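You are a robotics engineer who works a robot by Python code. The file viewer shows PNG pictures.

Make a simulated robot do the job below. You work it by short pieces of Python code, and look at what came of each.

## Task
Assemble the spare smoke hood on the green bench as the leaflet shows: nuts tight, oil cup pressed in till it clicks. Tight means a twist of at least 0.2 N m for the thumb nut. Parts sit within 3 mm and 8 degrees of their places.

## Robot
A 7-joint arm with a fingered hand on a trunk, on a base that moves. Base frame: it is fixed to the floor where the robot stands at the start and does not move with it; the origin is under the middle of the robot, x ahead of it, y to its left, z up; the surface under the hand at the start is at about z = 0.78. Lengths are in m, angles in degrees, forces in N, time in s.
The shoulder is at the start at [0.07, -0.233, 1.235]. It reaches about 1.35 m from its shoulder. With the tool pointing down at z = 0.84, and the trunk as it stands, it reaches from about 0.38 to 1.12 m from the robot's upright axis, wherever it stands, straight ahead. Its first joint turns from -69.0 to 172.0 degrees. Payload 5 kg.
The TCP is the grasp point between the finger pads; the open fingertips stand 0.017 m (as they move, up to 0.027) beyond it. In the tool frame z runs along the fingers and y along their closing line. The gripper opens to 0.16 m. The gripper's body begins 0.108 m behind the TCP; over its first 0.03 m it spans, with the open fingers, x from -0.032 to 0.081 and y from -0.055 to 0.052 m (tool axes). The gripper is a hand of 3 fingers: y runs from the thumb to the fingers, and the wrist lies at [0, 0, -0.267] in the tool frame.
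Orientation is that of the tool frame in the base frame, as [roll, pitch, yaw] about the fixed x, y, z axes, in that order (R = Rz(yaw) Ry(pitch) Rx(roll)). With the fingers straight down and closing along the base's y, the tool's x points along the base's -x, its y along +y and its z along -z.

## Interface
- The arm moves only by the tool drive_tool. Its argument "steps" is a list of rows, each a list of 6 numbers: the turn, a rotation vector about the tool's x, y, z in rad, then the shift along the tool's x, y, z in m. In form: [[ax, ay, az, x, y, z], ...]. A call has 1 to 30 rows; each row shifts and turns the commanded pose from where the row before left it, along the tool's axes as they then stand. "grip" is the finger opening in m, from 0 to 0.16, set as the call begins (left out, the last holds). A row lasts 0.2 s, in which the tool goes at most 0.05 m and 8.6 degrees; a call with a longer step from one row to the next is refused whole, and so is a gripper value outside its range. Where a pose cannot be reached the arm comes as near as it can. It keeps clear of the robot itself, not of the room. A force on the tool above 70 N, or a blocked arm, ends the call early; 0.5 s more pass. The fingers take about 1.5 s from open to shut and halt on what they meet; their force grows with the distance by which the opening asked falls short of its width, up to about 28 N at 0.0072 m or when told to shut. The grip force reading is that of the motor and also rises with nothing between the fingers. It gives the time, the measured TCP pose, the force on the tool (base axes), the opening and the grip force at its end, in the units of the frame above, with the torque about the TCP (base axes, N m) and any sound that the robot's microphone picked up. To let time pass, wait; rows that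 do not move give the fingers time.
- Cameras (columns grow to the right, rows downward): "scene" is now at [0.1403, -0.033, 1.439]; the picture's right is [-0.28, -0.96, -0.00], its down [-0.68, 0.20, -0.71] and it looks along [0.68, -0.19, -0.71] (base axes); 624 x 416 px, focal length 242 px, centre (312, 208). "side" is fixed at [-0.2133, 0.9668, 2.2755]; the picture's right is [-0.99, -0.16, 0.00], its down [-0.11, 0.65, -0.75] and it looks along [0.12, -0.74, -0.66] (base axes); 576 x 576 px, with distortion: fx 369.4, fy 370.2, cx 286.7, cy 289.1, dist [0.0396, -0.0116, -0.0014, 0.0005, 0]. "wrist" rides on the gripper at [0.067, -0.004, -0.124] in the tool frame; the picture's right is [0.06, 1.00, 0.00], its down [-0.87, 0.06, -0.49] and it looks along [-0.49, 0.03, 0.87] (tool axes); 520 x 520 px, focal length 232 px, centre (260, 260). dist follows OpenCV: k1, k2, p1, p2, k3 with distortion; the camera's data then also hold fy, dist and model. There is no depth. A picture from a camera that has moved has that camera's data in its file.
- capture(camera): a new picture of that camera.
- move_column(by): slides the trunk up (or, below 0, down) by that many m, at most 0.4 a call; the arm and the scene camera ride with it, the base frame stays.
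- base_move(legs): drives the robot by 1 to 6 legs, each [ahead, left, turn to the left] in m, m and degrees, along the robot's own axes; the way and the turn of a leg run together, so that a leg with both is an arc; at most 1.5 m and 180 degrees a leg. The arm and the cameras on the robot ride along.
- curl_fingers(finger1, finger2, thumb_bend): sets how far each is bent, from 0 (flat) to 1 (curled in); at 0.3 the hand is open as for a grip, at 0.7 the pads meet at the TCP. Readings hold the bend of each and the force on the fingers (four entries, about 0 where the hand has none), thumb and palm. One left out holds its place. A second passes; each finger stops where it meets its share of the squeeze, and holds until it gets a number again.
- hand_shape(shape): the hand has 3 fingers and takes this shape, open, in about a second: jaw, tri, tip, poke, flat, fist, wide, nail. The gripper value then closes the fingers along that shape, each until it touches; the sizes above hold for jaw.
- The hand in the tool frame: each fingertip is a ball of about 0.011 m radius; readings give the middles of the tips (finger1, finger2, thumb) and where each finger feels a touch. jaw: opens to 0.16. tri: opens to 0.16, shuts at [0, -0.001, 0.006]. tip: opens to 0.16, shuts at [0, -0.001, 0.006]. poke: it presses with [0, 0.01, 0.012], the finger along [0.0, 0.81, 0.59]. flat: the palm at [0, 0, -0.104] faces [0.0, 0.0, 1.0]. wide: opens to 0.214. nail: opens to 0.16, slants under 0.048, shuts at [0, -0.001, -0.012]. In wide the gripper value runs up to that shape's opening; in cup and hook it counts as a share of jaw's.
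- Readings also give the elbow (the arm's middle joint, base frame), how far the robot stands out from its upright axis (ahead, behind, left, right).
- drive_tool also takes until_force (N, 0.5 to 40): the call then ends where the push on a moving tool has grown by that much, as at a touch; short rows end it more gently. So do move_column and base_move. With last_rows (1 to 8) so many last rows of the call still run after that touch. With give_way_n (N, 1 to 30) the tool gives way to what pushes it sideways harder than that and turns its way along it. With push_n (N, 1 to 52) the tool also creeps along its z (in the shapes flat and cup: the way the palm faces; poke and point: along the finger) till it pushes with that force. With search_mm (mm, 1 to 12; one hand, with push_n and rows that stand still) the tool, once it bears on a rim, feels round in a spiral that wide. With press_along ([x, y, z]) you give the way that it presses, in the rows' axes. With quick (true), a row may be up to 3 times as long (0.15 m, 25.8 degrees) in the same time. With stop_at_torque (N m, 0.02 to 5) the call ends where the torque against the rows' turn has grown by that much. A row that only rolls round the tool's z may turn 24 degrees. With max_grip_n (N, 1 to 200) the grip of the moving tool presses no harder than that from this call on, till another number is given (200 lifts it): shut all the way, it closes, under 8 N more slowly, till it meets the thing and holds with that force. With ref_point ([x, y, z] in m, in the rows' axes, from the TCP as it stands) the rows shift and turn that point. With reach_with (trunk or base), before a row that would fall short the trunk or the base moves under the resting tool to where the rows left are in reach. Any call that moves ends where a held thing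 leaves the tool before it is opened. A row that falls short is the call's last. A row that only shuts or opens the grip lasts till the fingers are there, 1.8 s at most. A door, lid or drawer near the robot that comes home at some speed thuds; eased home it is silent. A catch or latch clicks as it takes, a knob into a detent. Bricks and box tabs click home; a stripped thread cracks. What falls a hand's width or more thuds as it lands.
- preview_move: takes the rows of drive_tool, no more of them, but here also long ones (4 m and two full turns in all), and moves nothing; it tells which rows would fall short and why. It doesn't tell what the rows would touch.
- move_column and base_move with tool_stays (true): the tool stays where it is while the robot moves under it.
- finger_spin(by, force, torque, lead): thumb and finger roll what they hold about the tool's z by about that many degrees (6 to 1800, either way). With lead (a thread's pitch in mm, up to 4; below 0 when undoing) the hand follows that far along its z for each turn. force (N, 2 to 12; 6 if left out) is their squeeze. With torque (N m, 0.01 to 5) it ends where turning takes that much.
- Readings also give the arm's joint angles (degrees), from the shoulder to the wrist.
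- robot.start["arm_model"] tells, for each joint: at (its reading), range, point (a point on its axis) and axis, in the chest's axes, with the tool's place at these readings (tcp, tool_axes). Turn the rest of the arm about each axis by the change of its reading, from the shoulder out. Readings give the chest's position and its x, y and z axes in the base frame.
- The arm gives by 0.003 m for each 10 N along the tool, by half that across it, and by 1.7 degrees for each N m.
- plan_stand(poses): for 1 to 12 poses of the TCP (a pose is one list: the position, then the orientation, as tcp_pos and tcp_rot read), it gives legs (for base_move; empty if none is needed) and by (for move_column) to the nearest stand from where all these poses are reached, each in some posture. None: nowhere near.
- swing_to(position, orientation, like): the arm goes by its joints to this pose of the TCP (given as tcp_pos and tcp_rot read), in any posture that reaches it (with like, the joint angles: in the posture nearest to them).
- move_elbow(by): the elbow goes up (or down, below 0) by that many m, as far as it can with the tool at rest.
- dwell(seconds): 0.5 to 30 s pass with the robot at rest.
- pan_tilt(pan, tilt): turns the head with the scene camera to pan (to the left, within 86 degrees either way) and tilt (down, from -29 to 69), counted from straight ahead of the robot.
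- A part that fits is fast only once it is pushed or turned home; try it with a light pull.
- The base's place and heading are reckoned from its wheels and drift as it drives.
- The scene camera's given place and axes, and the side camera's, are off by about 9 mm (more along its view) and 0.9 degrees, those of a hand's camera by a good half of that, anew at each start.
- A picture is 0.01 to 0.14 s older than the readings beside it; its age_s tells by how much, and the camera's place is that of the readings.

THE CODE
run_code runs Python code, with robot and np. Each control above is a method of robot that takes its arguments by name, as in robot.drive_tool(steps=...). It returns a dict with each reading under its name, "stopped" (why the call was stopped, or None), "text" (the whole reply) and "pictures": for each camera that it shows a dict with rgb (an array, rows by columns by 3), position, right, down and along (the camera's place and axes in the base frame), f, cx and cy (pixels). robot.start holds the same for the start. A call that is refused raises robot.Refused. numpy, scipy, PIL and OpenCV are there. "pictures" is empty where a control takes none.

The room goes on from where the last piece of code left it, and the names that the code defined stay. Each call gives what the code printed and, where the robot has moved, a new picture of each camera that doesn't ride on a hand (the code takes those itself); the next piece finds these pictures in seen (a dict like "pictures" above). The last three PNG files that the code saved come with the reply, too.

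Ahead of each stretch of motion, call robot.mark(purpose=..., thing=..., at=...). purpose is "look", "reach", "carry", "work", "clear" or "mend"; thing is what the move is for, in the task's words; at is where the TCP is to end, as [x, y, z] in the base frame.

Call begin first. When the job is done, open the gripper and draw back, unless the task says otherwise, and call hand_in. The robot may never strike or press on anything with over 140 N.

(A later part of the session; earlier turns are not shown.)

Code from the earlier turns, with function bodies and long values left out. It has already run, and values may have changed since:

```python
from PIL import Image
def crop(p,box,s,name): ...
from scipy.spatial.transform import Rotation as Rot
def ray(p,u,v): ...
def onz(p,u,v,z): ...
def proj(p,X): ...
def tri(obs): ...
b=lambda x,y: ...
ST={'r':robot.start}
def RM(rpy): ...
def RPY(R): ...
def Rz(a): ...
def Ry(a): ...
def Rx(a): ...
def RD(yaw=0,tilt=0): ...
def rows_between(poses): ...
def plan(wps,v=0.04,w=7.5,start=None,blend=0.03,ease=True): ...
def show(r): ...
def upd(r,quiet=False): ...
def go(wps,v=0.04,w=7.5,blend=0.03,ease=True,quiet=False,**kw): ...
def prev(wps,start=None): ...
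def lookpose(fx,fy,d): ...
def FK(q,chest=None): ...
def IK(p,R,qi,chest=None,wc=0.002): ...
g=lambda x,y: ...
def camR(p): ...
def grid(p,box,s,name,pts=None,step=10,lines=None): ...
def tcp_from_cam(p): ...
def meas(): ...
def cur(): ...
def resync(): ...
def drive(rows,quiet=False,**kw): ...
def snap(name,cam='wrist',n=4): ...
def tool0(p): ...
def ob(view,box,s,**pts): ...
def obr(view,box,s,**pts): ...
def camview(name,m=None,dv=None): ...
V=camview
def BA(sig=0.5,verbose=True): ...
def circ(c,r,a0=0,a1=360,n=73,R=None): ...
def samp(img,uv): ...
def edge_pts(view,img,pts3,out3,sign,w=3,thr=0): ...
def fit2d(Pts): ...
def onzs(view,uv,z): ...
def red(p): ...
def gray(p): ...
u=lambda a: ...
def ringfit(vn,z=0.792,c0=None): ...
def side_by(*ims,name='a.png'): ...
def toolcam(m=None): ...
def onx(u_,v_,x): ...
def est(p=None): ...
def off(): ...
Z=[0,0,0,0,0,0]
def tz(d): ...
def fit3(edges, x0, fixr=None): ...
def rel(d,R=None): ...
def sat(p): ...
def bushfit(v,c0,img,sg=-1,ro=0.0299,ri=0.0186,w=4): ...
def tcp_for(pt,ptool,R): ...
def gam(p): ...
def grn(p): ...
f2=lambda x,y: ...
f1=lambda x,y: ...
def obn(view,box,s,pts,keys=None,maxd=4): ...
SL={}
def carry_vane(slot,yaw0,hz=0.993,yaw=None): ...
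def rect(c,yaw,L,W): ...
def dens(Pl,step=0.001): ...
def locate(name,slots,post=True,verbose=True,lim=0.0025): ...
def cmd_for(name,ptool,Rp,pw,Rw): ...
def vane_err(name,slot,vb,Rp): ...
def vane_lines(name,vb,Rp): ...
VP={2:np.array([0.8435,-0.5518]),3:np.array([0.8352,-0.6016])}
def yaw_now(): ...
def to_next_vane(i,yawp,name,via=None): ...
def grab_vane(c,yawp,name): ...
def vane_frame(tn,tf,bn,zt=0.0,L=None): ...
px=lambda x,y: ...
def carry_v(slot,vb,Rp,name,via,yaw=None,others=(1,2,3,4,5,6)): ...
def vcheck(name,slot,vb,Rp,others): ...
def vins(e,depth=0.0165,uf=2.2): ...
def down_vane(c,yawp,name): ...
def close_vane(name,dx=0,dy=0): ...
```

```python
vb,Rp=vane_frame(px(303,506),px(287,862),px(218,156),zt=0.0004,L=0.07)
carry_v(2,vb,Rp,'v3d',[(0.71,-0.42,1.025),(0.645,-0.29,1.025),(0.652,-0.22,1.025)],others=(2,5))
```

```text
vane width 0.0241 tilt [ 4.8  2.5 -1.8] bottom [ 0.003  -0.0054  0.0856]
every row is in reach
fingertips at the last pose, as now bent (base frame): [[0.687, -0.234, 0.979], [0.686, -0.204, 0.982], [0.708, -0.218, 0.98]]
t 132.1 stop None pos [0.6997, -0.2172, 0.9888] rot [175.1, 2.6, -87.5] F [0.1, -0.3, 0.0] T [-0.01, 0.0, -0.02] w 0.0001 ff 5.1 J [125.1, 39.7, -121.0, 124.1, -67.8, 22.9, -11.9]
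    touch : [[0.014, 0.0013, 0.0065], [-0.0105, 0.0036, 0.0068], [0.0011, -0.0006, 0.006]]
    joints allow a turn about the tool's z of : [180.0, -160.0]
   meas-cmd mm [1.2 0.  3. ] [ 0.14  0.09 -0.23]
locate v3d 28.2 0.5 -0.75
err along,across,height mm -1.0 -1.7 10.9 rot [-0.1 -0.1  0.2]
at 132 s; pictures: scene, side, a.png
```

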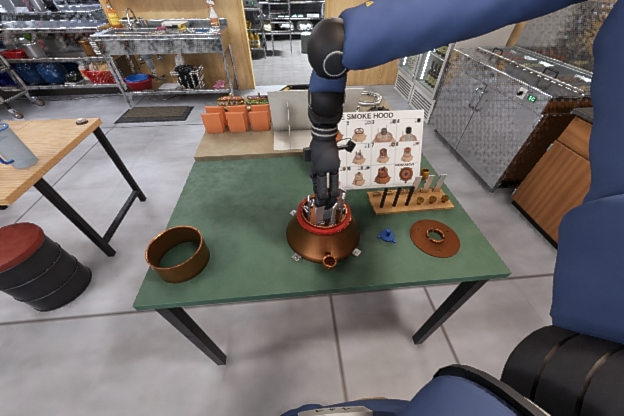

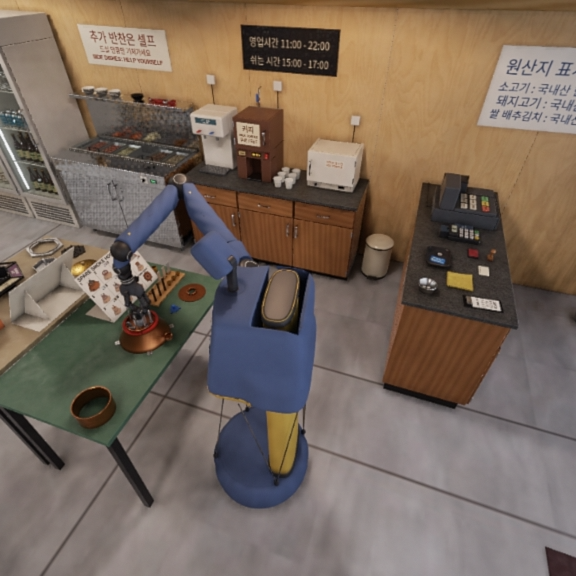

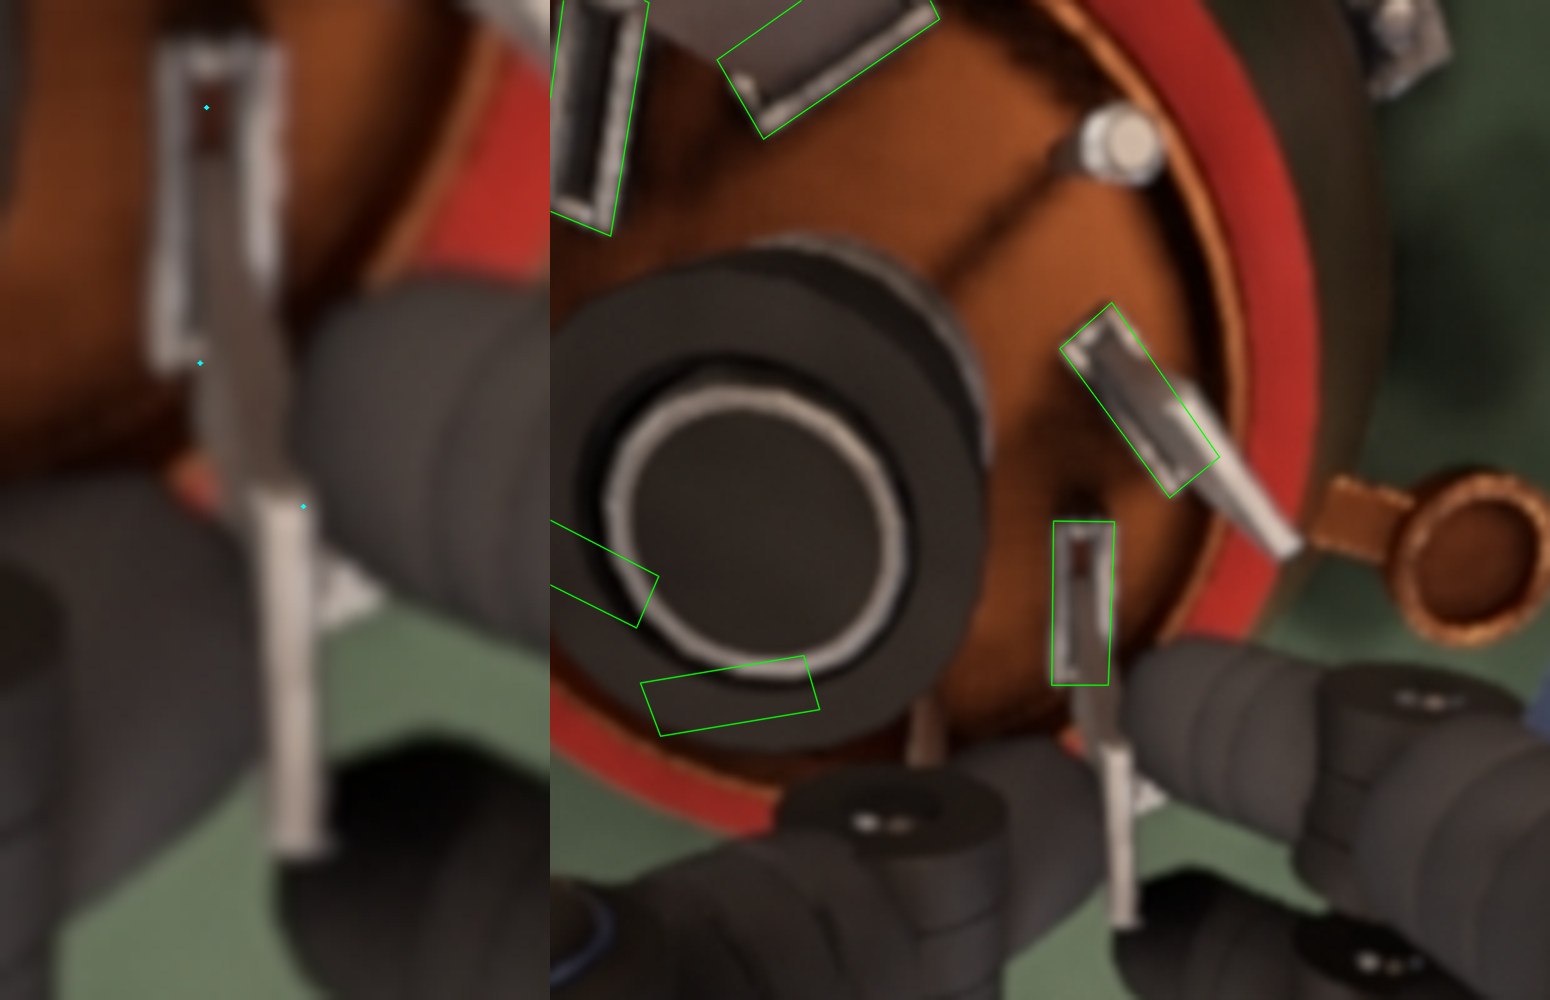

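```python
vb,Rp=vane_frame(px(283,492),px(298,856),px(216,152),zt=0.0004)
def valign(prevname,name,slot,vb,Rp,others,yaw=None):
    pc,Rc=cmd_for(prevname,vb,Rp,[*SL[slot]['c'][:2],0.897],RD(SL[slot]['yaw'] if yaw is None else yaw));print(pc-cur()[0],np.degrees(Rot.from_matrix(cur()[1].T@Rc).as_rotvec()))
    r=go([(pc,Rc)],v=0.005,w=4,ease=False)
    return vcheck(name,slot,vb,Rp,others)
e=valign('v3d','v3e',2,vb,Rp,(2,5))
```

```text
vane width 0.0245 tilt [ 3.3 -0.6 -6.3] bottom [-0.0009 -0.0033  0.0852]
[-0.0022  0.0018 -0.0062] [1.6894 3.0443 4.4492]
t 132.9 stop None pos [0.6964, -0.2157, 0.9806] rot [176.8, -0.7, -91.7] F [-0.1, 0.1, 0.1] T [0.02, 0.05, -0.01] w 0.0001 ff 6.3 J [124.8, 37.8, -120.9, 125.3, -69.1, 20.2, -5.3]
    touch : [[0.0148, 0.0013, 0.0061], [-0.0101, 0.0044, 0.006], [0.001, -0.0011, 0.0066]]
    joints allow a turn about the tool's z of : [180.0, -170.0]
   meas-cmd mm [ 0.1 -0.2  1.1] [ 0.19  0.01 -0.21]
locate v3e 26.9 0.5 -0.25
err along,across,height mm 0.1 0.4 4.0 rot [ 0.1 -0.   0.1]
at 133 s; pictures: scene, side, a.png
```

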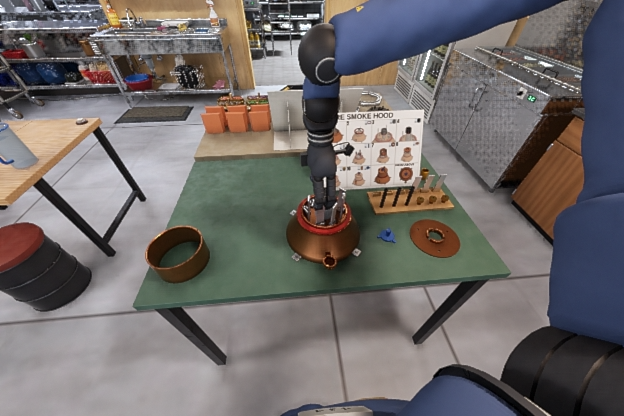

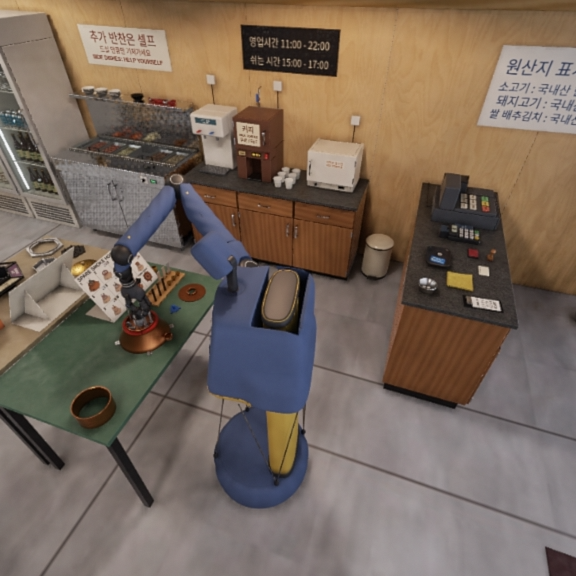

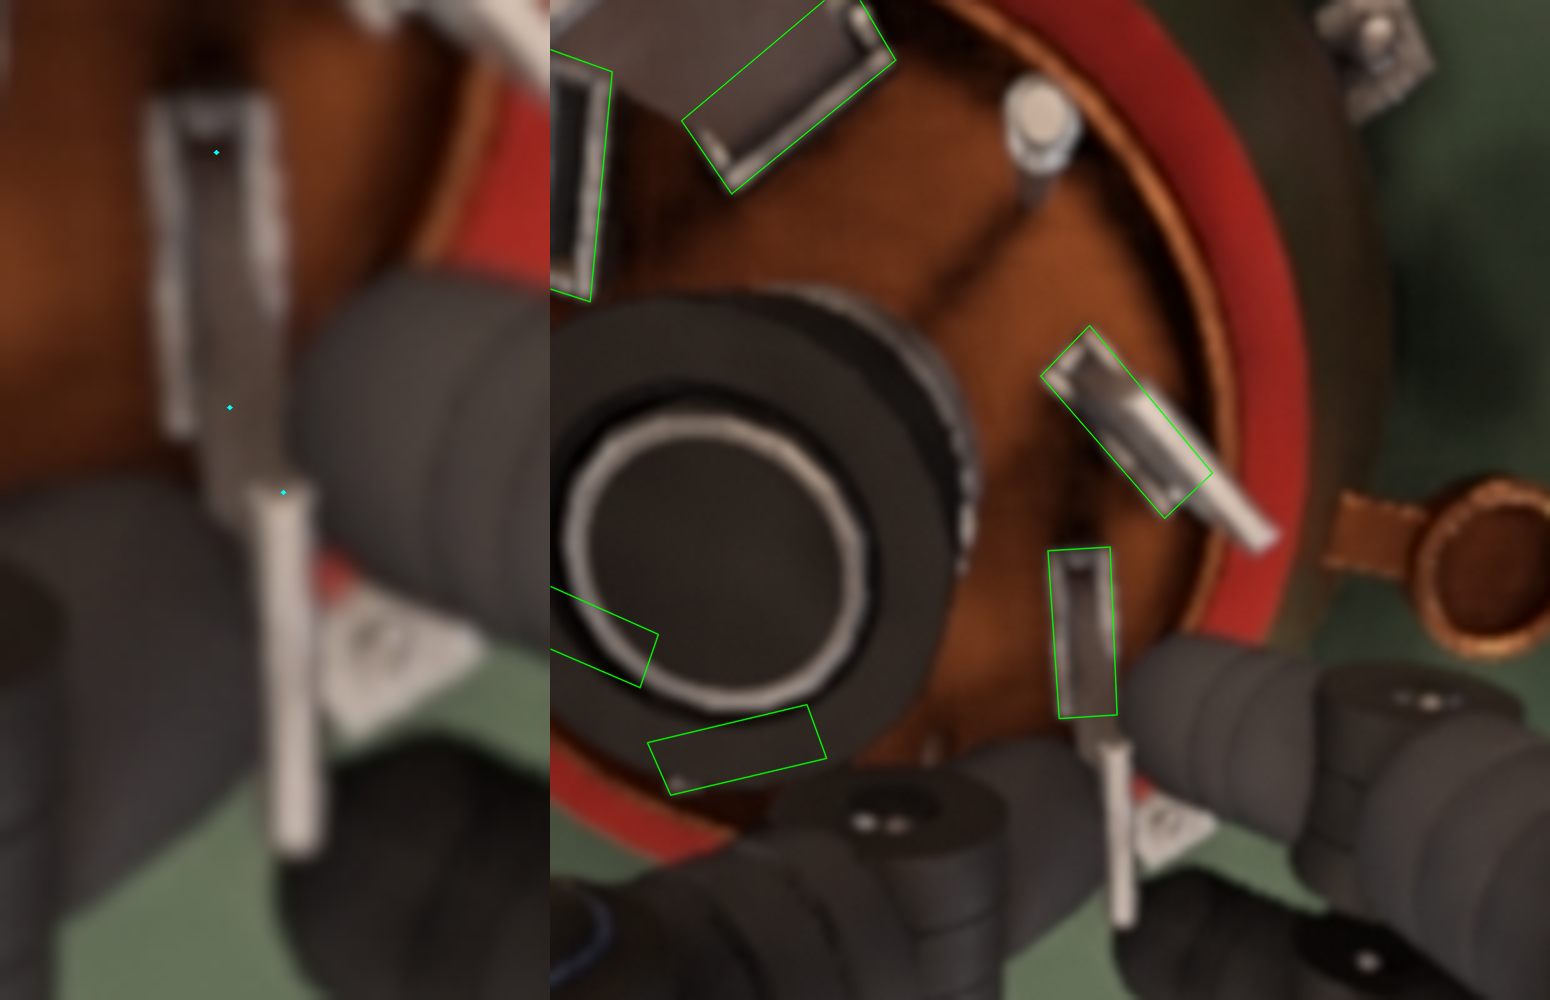

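```python
r=vins(e);e=vcheck('v3f',2,vb,Rp,(2,5))
```

```text
t 134.9 stop stopped in row 7: the force on the tool changed by as much as was asked; the commanded pose now lies on the row's line, as far along as the tool got pos [0.6965, -0.2167, 0.963] rot [176.7, -0.7, -91.7] F [1.0, 0.1, -0.3] T [0.01, -0.02, 0.03] w 0.0001 ff 6.1 J [123.9, 37.6, -121.9, 125.5, -68.1, 18.8, -5.1]
    touch : [[0.0135, 0.0017, 0.0065], [-0.0096, 0.0038, 0.006], [0.0011, -0.0012, 0.0046]]
    joints allow a turn about the tool's z of : [180.0, -170.0]
    stopped in row 7 : the force on the tool changed by as much as was asked; the commanded pose now lies on the row's line, as far along as the tool got
[3.0, 3.6, 0.0, 0.1, 6.3, 0.1]
locate v3f 26.3 0.25 -0.25
err along,across,height mm -0.5 0.7 -14.2 rot [-0.1 -0.   0. ]
at 135 s; pictures: scene, side, a.png
```

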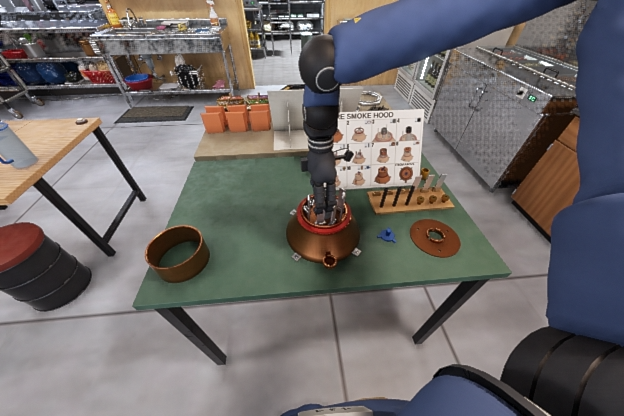

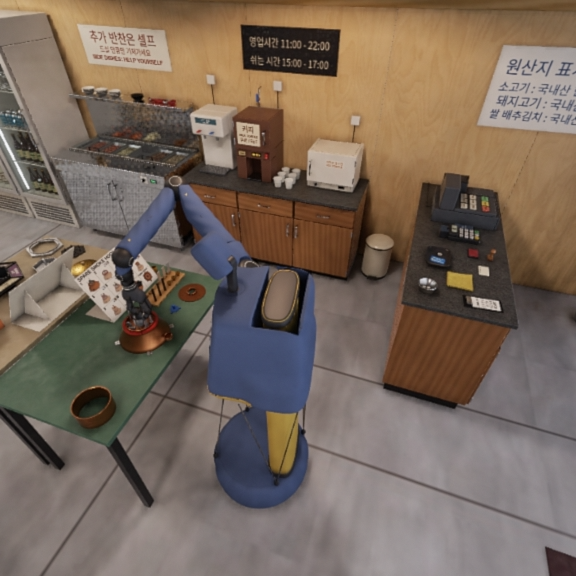

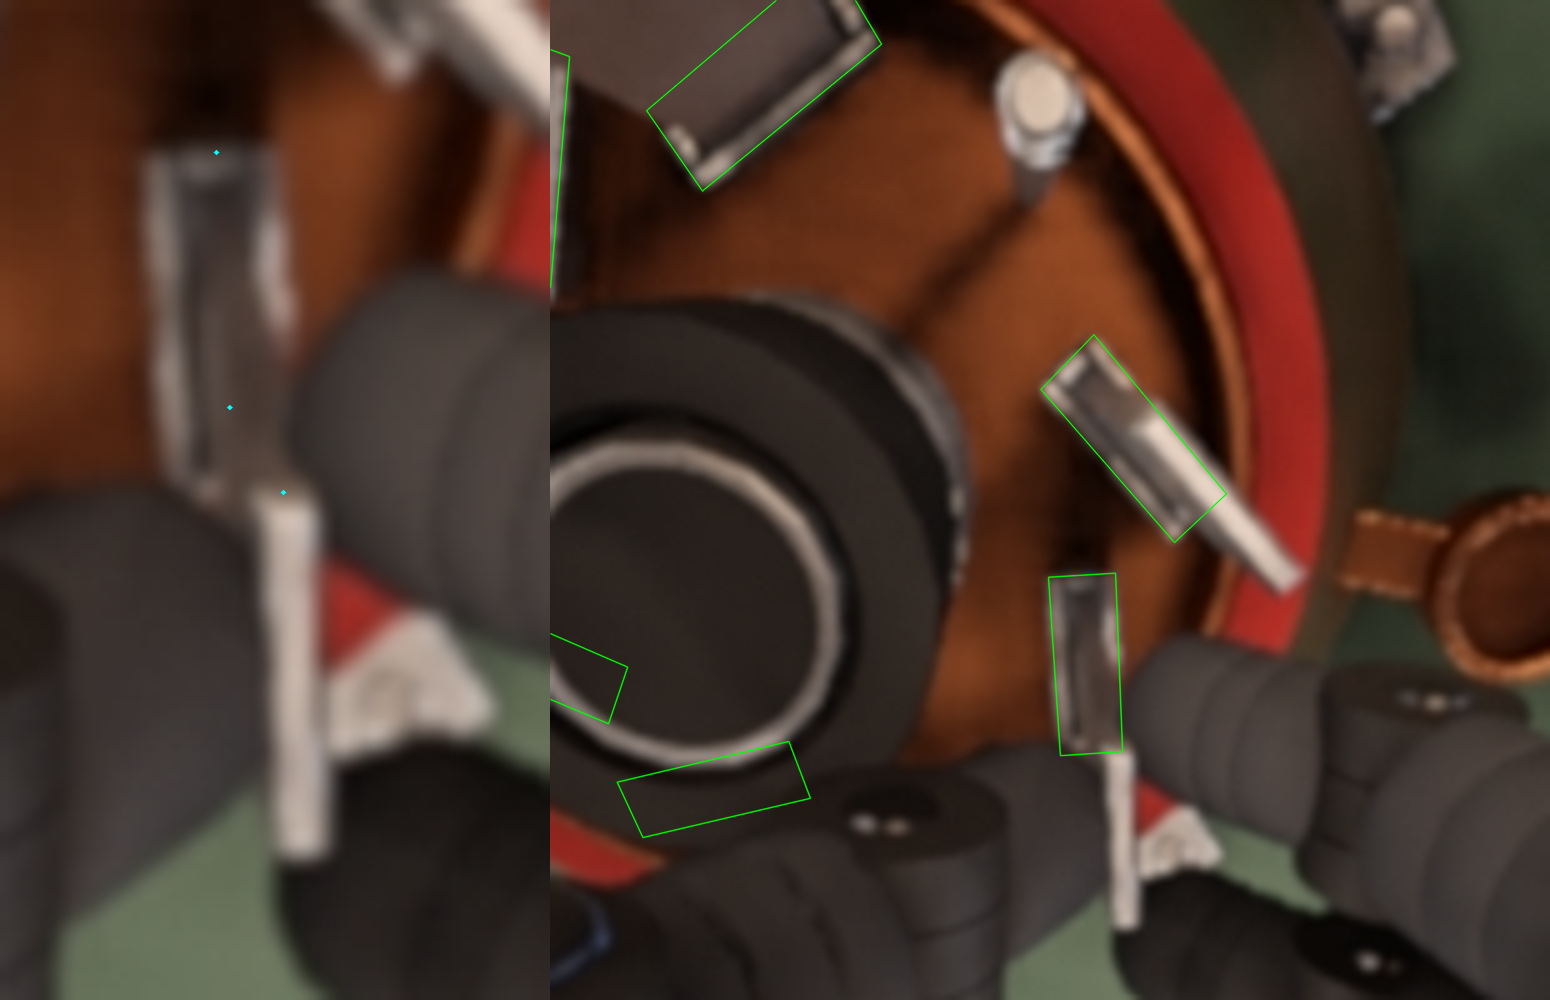

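```python
a_,b_=onz(V('v3a'),200+427/6,130+20/6,0.8795),onz(V('v3a'),200+408/6,130+262/6,0.8795);print((a_+b_)/2,np.linalg.norm(a_-b_),VP[4]);VP[4]=((a_+b_)/2)[:2]
p=to_next_vane(4,79.7,'v4a');Image.open('a.png').save('b.png')
```

```text
[ 0.8278 -0.651   0.8795] 0.023310968193731265 [ 0.8275 -0.65  ]
t 141.5 stop None pos [0.8287, -0.6495, 0.9177] rot [-179.9, -0.2, -100.1] F [0.2, -0.5, 0.1] T [-0.01, -0.04, 0.02] w 0.0217 ff 0.0 J [125.1, 60.8, -136.6, 92.2, -74.4, 15.1, -53.3]
    joints allow a turn about the tool's z of : [220.0, -120.0]
   meas-cmd mm [-1.1  1.5  2.7] [-0.21 -0.06  0.2 ]
at 142 s; pictures: scene, side, a.png, b.png
```

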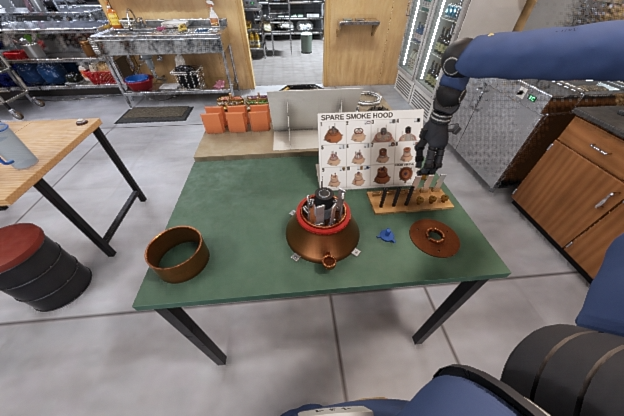

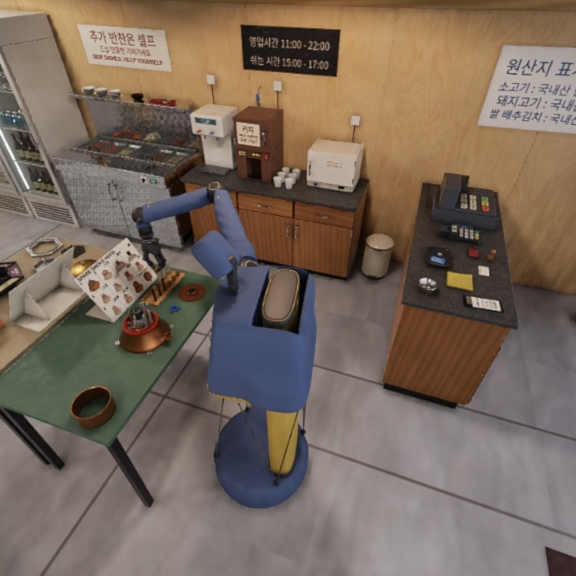

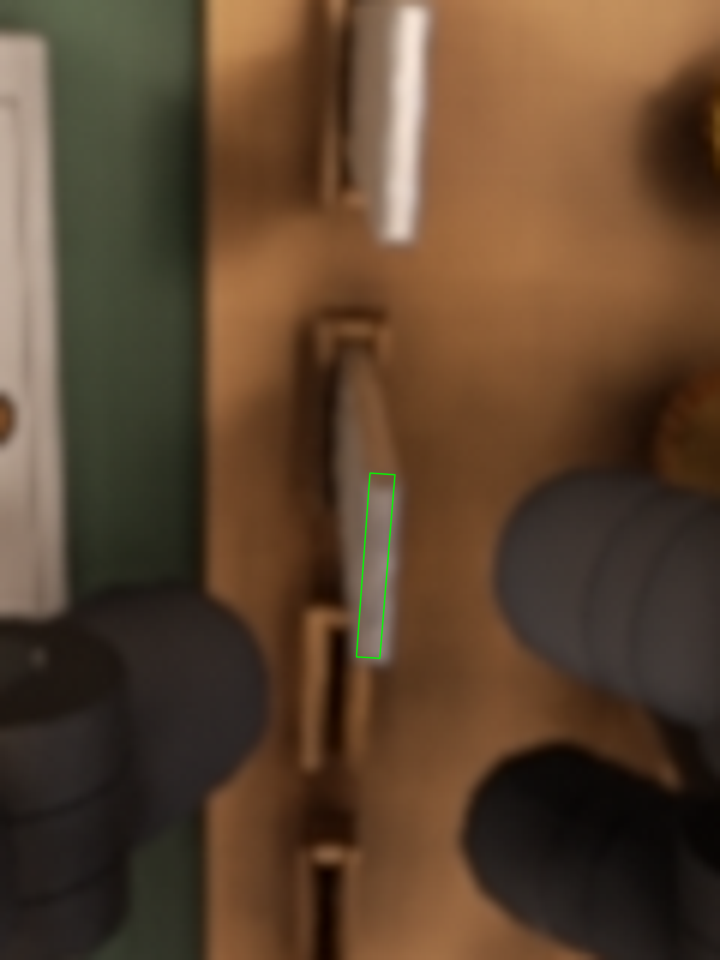

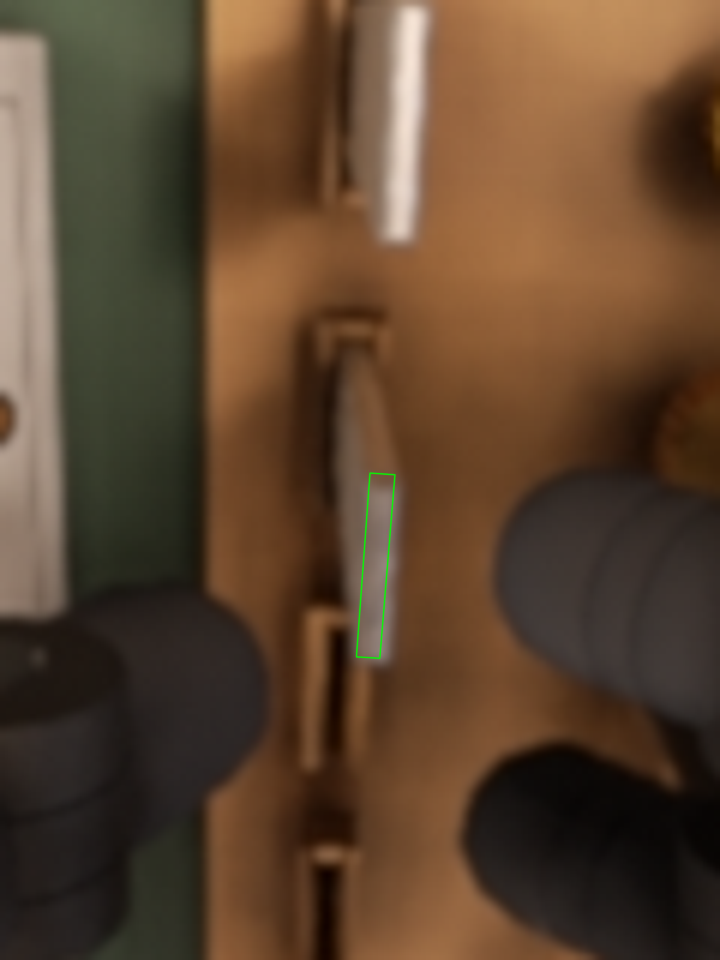

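```python
a_,b_=onz(V('v4a'),200+415/6,130+6/6,0.8795),onz(V('v4a'),200+398/6,130+244/6,0.8795);print((a_+b_)/2,np.linalg.norm(a_-b_),VP[5]);VP[5]=((a_+b_)/2)[:2]
down_vane(VP[4]+[0.0,-0.0008],79.7,'v4b')
```

```text
[ 0.8192 -0.6997  0.8795] 0.023089098993529372 [ 0.8207 -0.7012]
[ 0.8288 -0.6524  0.8798] vane in tool [-0.0004  0.0011  0.0003]
at 143 s; pictures: scene, side, a.png
```

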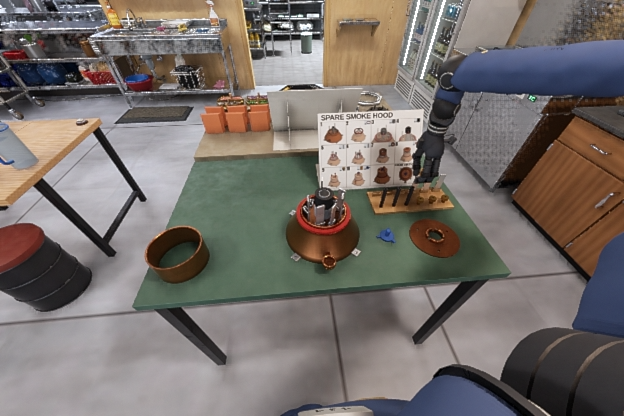

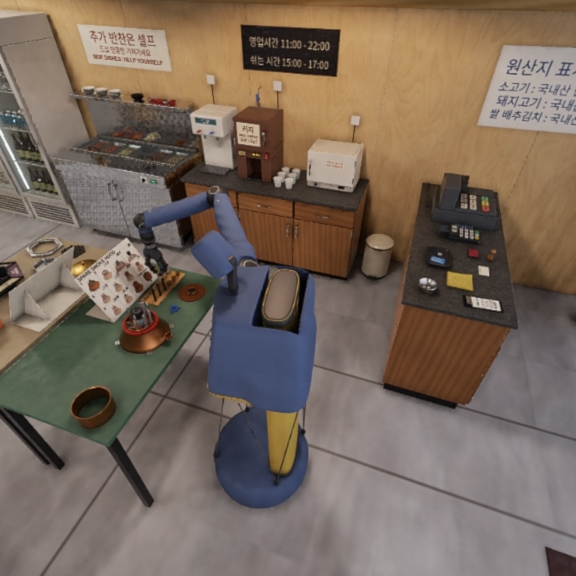

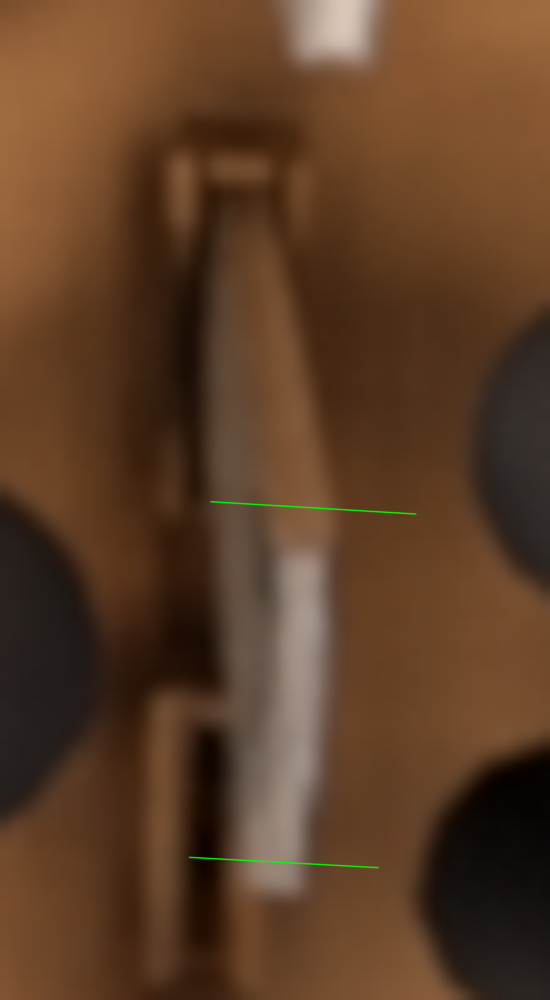

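```python
close_vane('v4c')
Rp0=Rx(4.5);vb0=np.array([-0.0025,-0.0048,0.085])
if min(ST['r']['finger forces'][:2])>1:
    vb,Rp=vb0,Rp0
    carry_v(3,vb,Rp,'v4d',[(0.848,-0.38,1.025),(0.84,-0.215,1.025)],others=(3,4))
```

```text
t 144.3 stop None pos [0.8292, -0.6525, 0.8793] rot [180.0, -0.2, -100.1] F [-0.1, -0.6, 0.2] T [-0.01, 0.0, 0.01] w 0.002 ff 8.0 J [120.1, 61.9, -133.7, 91.6, -73.1, 12.7, -53.7]
    mean force : [-0.16, 0.15, 0.12]
    touch : [[0.0111, 0.0009, 0.0057], [-0.0129, 0.0013, 0.0061], [-0.0001, -0.0039, 0.0044]]
    joints allow a turn about the tool's z of : [230.0, -120.0]
   meas-cmd mm [0.4 0.3 1.8] [-0.2   0.04  0.2 ]
[[0.0148, 0.0089, 0.0064], [-0.015, 0.009, 0.0053], [0.0003, -0.0127, 0.0042]] [2.7, 2.8, 0.1, 0.1, 5.5, 0.0]
[ 0.8291 -0.6529  0.8789]
every row is in reach
fingertips at the last pose, as now bent (base frame): [[0.744, -0.19, 0.98], [0.773, -0.182, 0.98], [0.764, -0.207, 0.98]]
t 149.0 stop None pos [0.7602, -0.1938, 0.986] rot [175.7, -0.2, -165.4] F [-0.7, -0.2, -0.4] T [-0.01, 0.02, 0.01] w 0.0015 ff 7.5 J [119.1, 38.7, -114.7, 117.7, -70.8, 19.0, 62.9]
    touch : [[0.0109, 0.0016, 0.0062], [-0.0135, 0.0005, 0.0049], [0.0005, -0.0036, 0.0047]]
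    joints allow a turn about the tool's z of : [110.0, -240.0]
   meas-cmd mm [-1.1  1.5  0.9] [-0.24  0.14 -0.05]
locate v4d 27.6 0.5 -0.75
err along,across,height mm -0.3 0.1 9.4 rot [0.2 0.2 0. ]
at 149 s; pictures: scene, side, a.png
```

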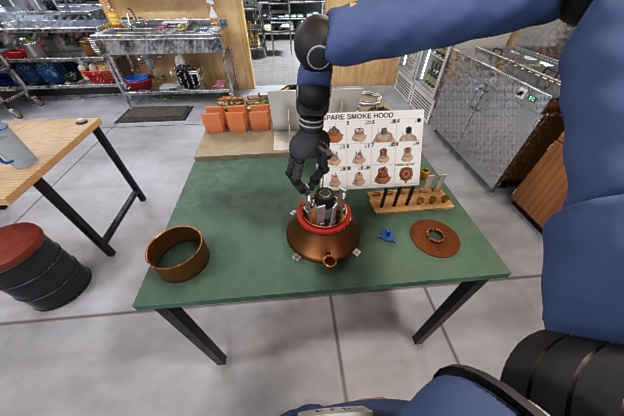

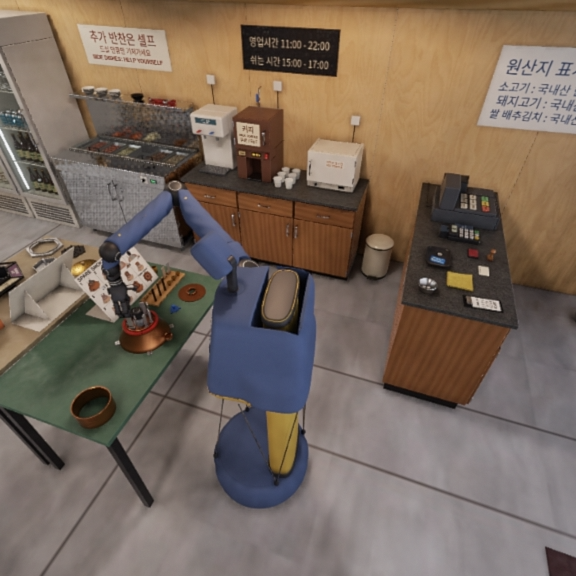

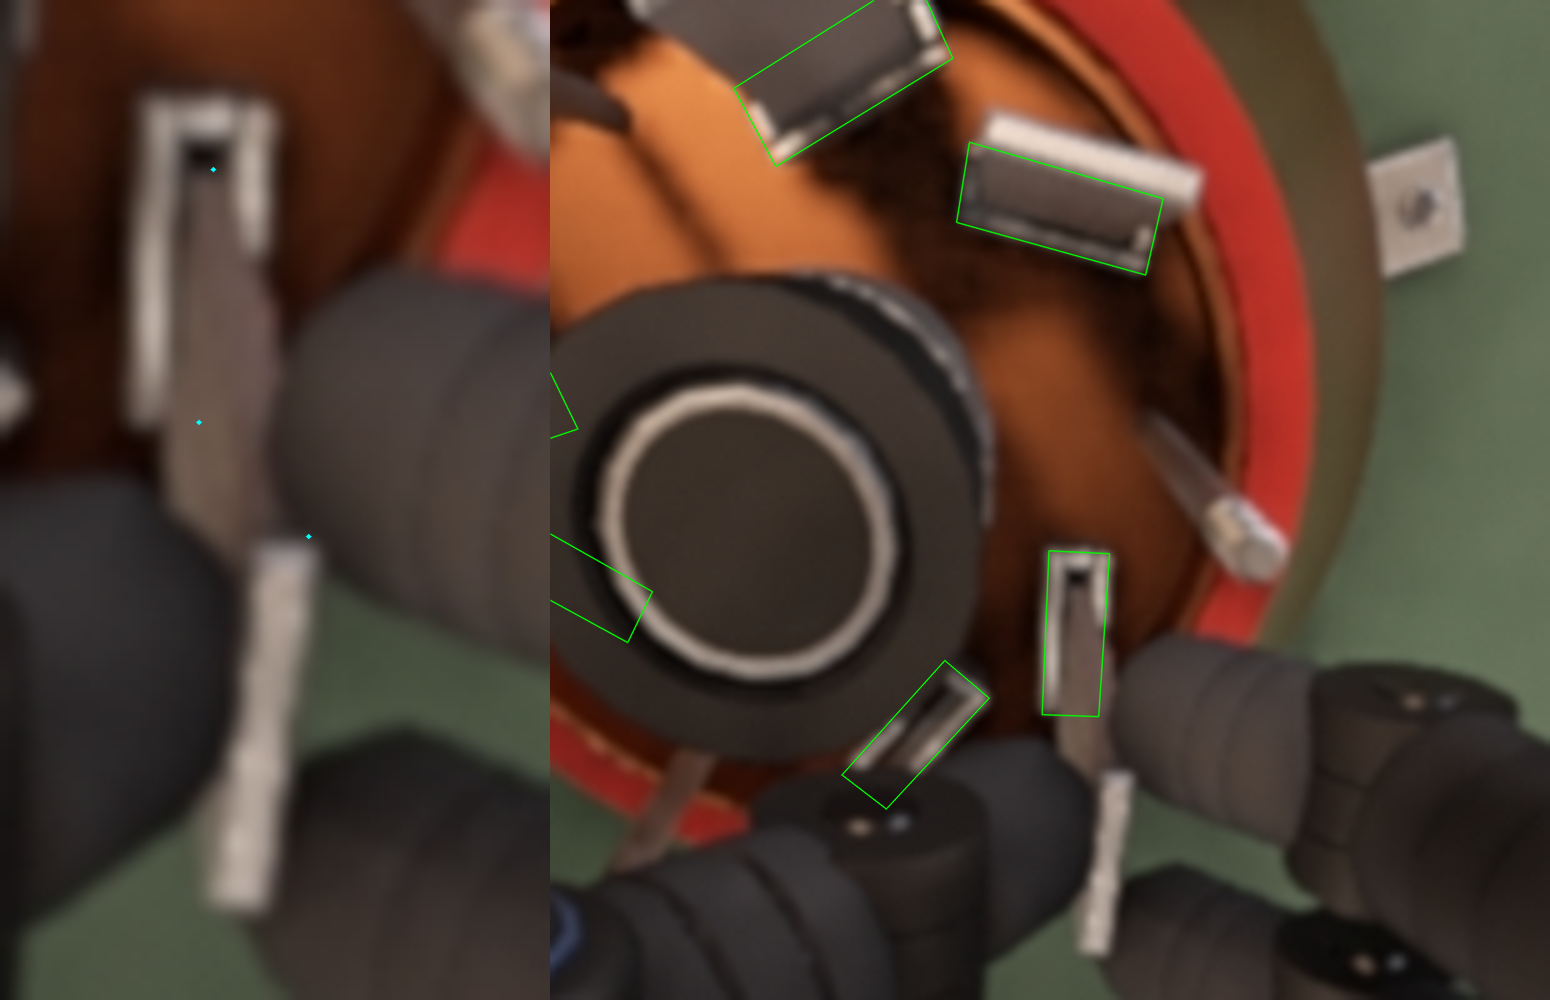

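```python
vb,Rp=vane_frame(px(289,545),px(240,910),px(208,172),zt=-0.0004)
def vfinish(prevname,name,slot,vb,Rp,others,yaw=None):
    Rw=RD(SL[slot]['yaw'] if yaw is None else yaw)
    pc,Rc=cmd_for(prevname,vb,Rp,[*SL[slot]['c'][:2],0.8965],Rw);print(pc-cur()[0],np.degrees(Rot.from_matrix(cur()[1].T@Rc).as_rotvec()))
    r=go([(pc,Rc),(pc+[0,0,-0.0215],Rc)],v=0.003,w=2,ease=False,blend=0,until_force=2.2);print(r['finger forces'])
    return vcheck(name,slot,vb,Rp,others)
e=vfinish('v4d','v4e',3,vb,Rp,(3,))
```

```text
vane width 0.0252 tilt [4.  0.  2.9] bottom [-0.0026 -0.0058  0.0844]
[-0.0007  0.0011 -0.0053] [ 0.2849 -0.135  -2.9698]
t 151.7 stop stopped in row 10: the force on the tool changed by as much as was asked; the commanded pose now lies on the row's line, as far along as the tool got pos [0.7614, -0.195, 0.9608] rot [175.9, 0.4, -162.6] F [0.9, 0.0, -1.1] T [0.0, -0.02, 0.02] w 0.0015 ff 7.6 J [117.1, 38.6, -115.2, 117.9, -69.8, 16.4, 60.4]
    touch : [[0.0112, 0.0026, 0.006], [-0.0126, 0.0004, 0.0047], [-0.0007, -0.0031, 0.005]]
    joints allow a turn about the tool's z of : [110.0, -230.0]
    stopped in row 10 : the force on the tool changed by as much as was asked; the commanded pose now lies on the row's line, as far along as the tool got
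[3.3, 2.8, 0.0, 0.0, 5.8, 0.0]
locate v4e 27.2 0.5 -0.0
err along,across,height mm 1.7 -0.8 -15.2 rot [-0.1 -0.2  0.2]
at 152 s; pictures: scene, side, a.png
```

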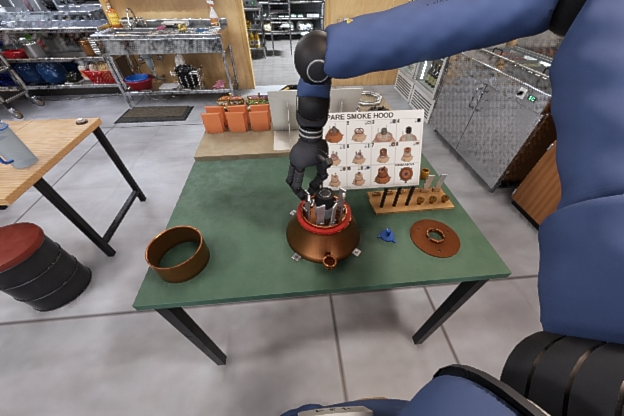

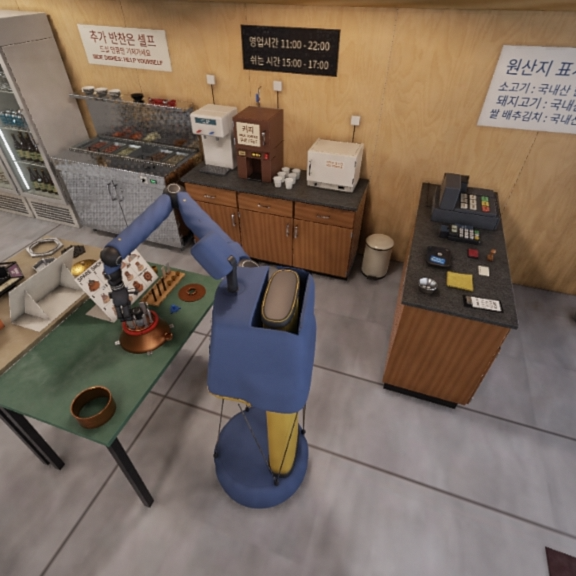

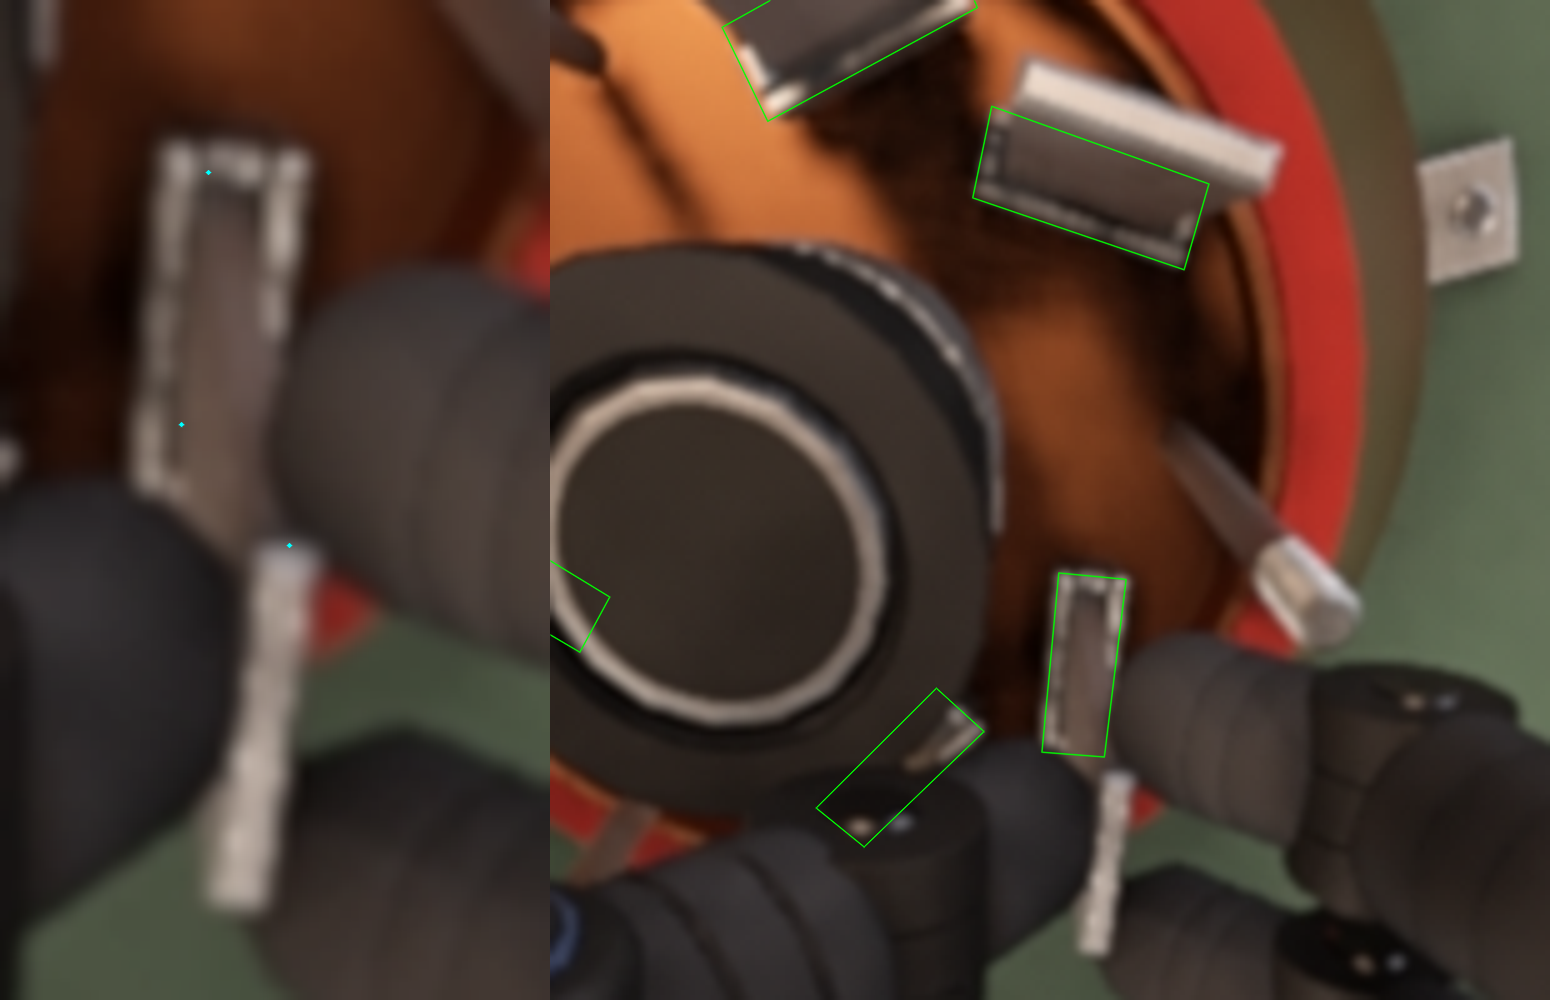

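```python
p=to_next_vane(5,79.7,'v5a')
```

```text
t 158.2 stop None pos [0.8211, -0.6955, 0.9155] rot [-179.9, -0.2, -100.1] F [0.8, -0.3, 0.1] T [-0.03, 0.01, 0.01] w 0.02 ff 0.0 J [125.5, 62.9, -137.3, 88.9, -75.4, 15.0, -58.5]
    joints allow a turn about the tool's z of : [230.0, -110.0]
   meas-cmd mm [-0.1  4.2  0.5] [-0.21 -0.06  0.2 ]
at 158 s; pictures: scene, side, a.png
```

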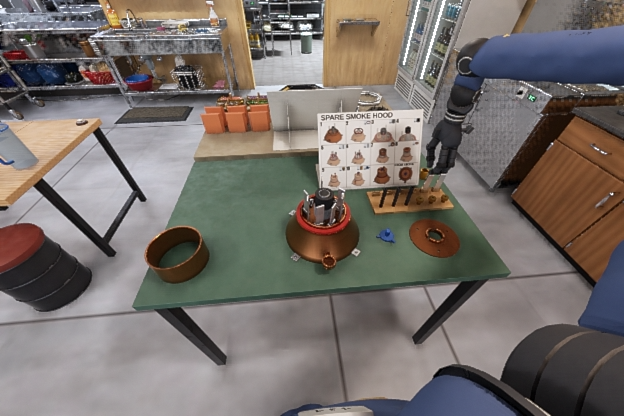

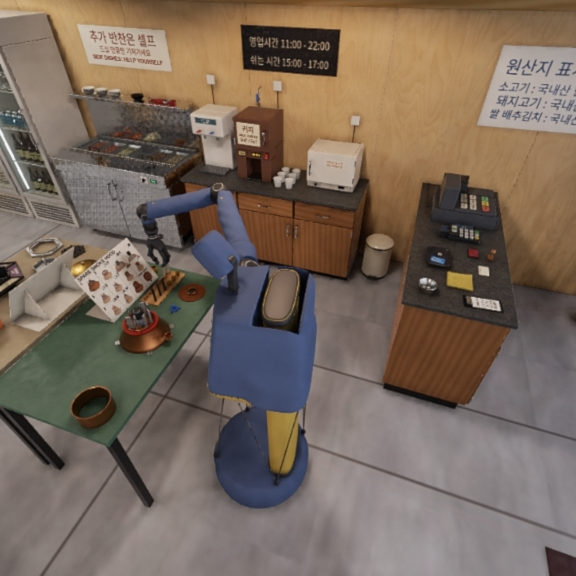

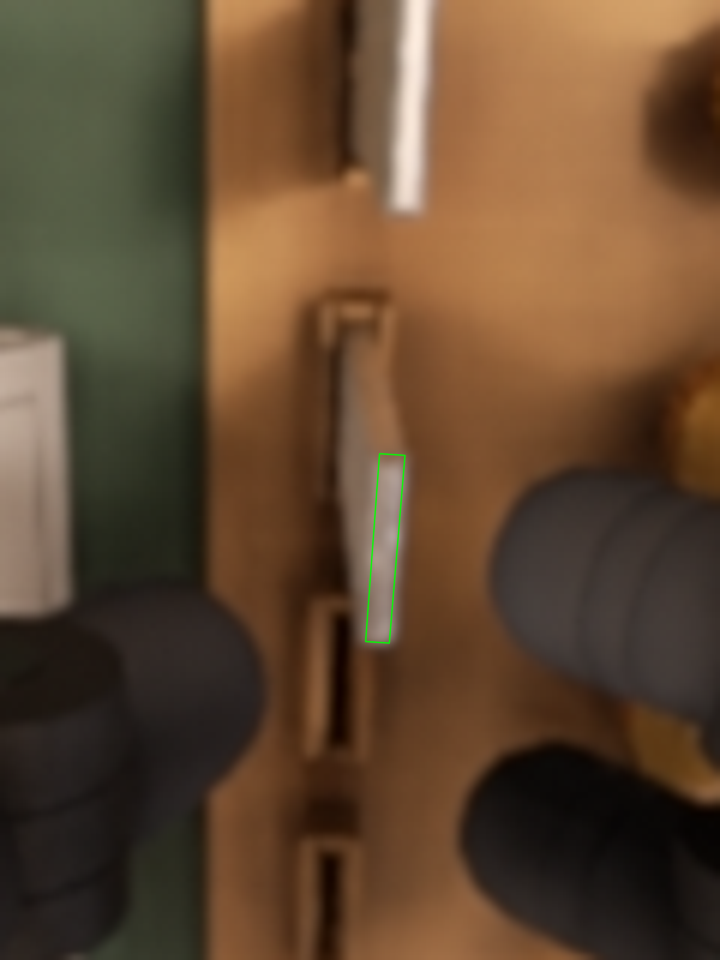

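```python
b_=onz(V('v5a'),200+405/6,130+213/6,0.8795);VP[6]=b_[:2]-0.012*u(79.7);print(VP[6])
down_vane(VP[5]+[0.0,-0.0012],79.7,'v5b')
```

```text
[ 0.8108 -0.7495]
[ 0.8181 -0.7023  0.8782] vane in tool [-0.0016 -0.0009 -0.0013]
at 159 s; pictures: scene, side, a.png
```

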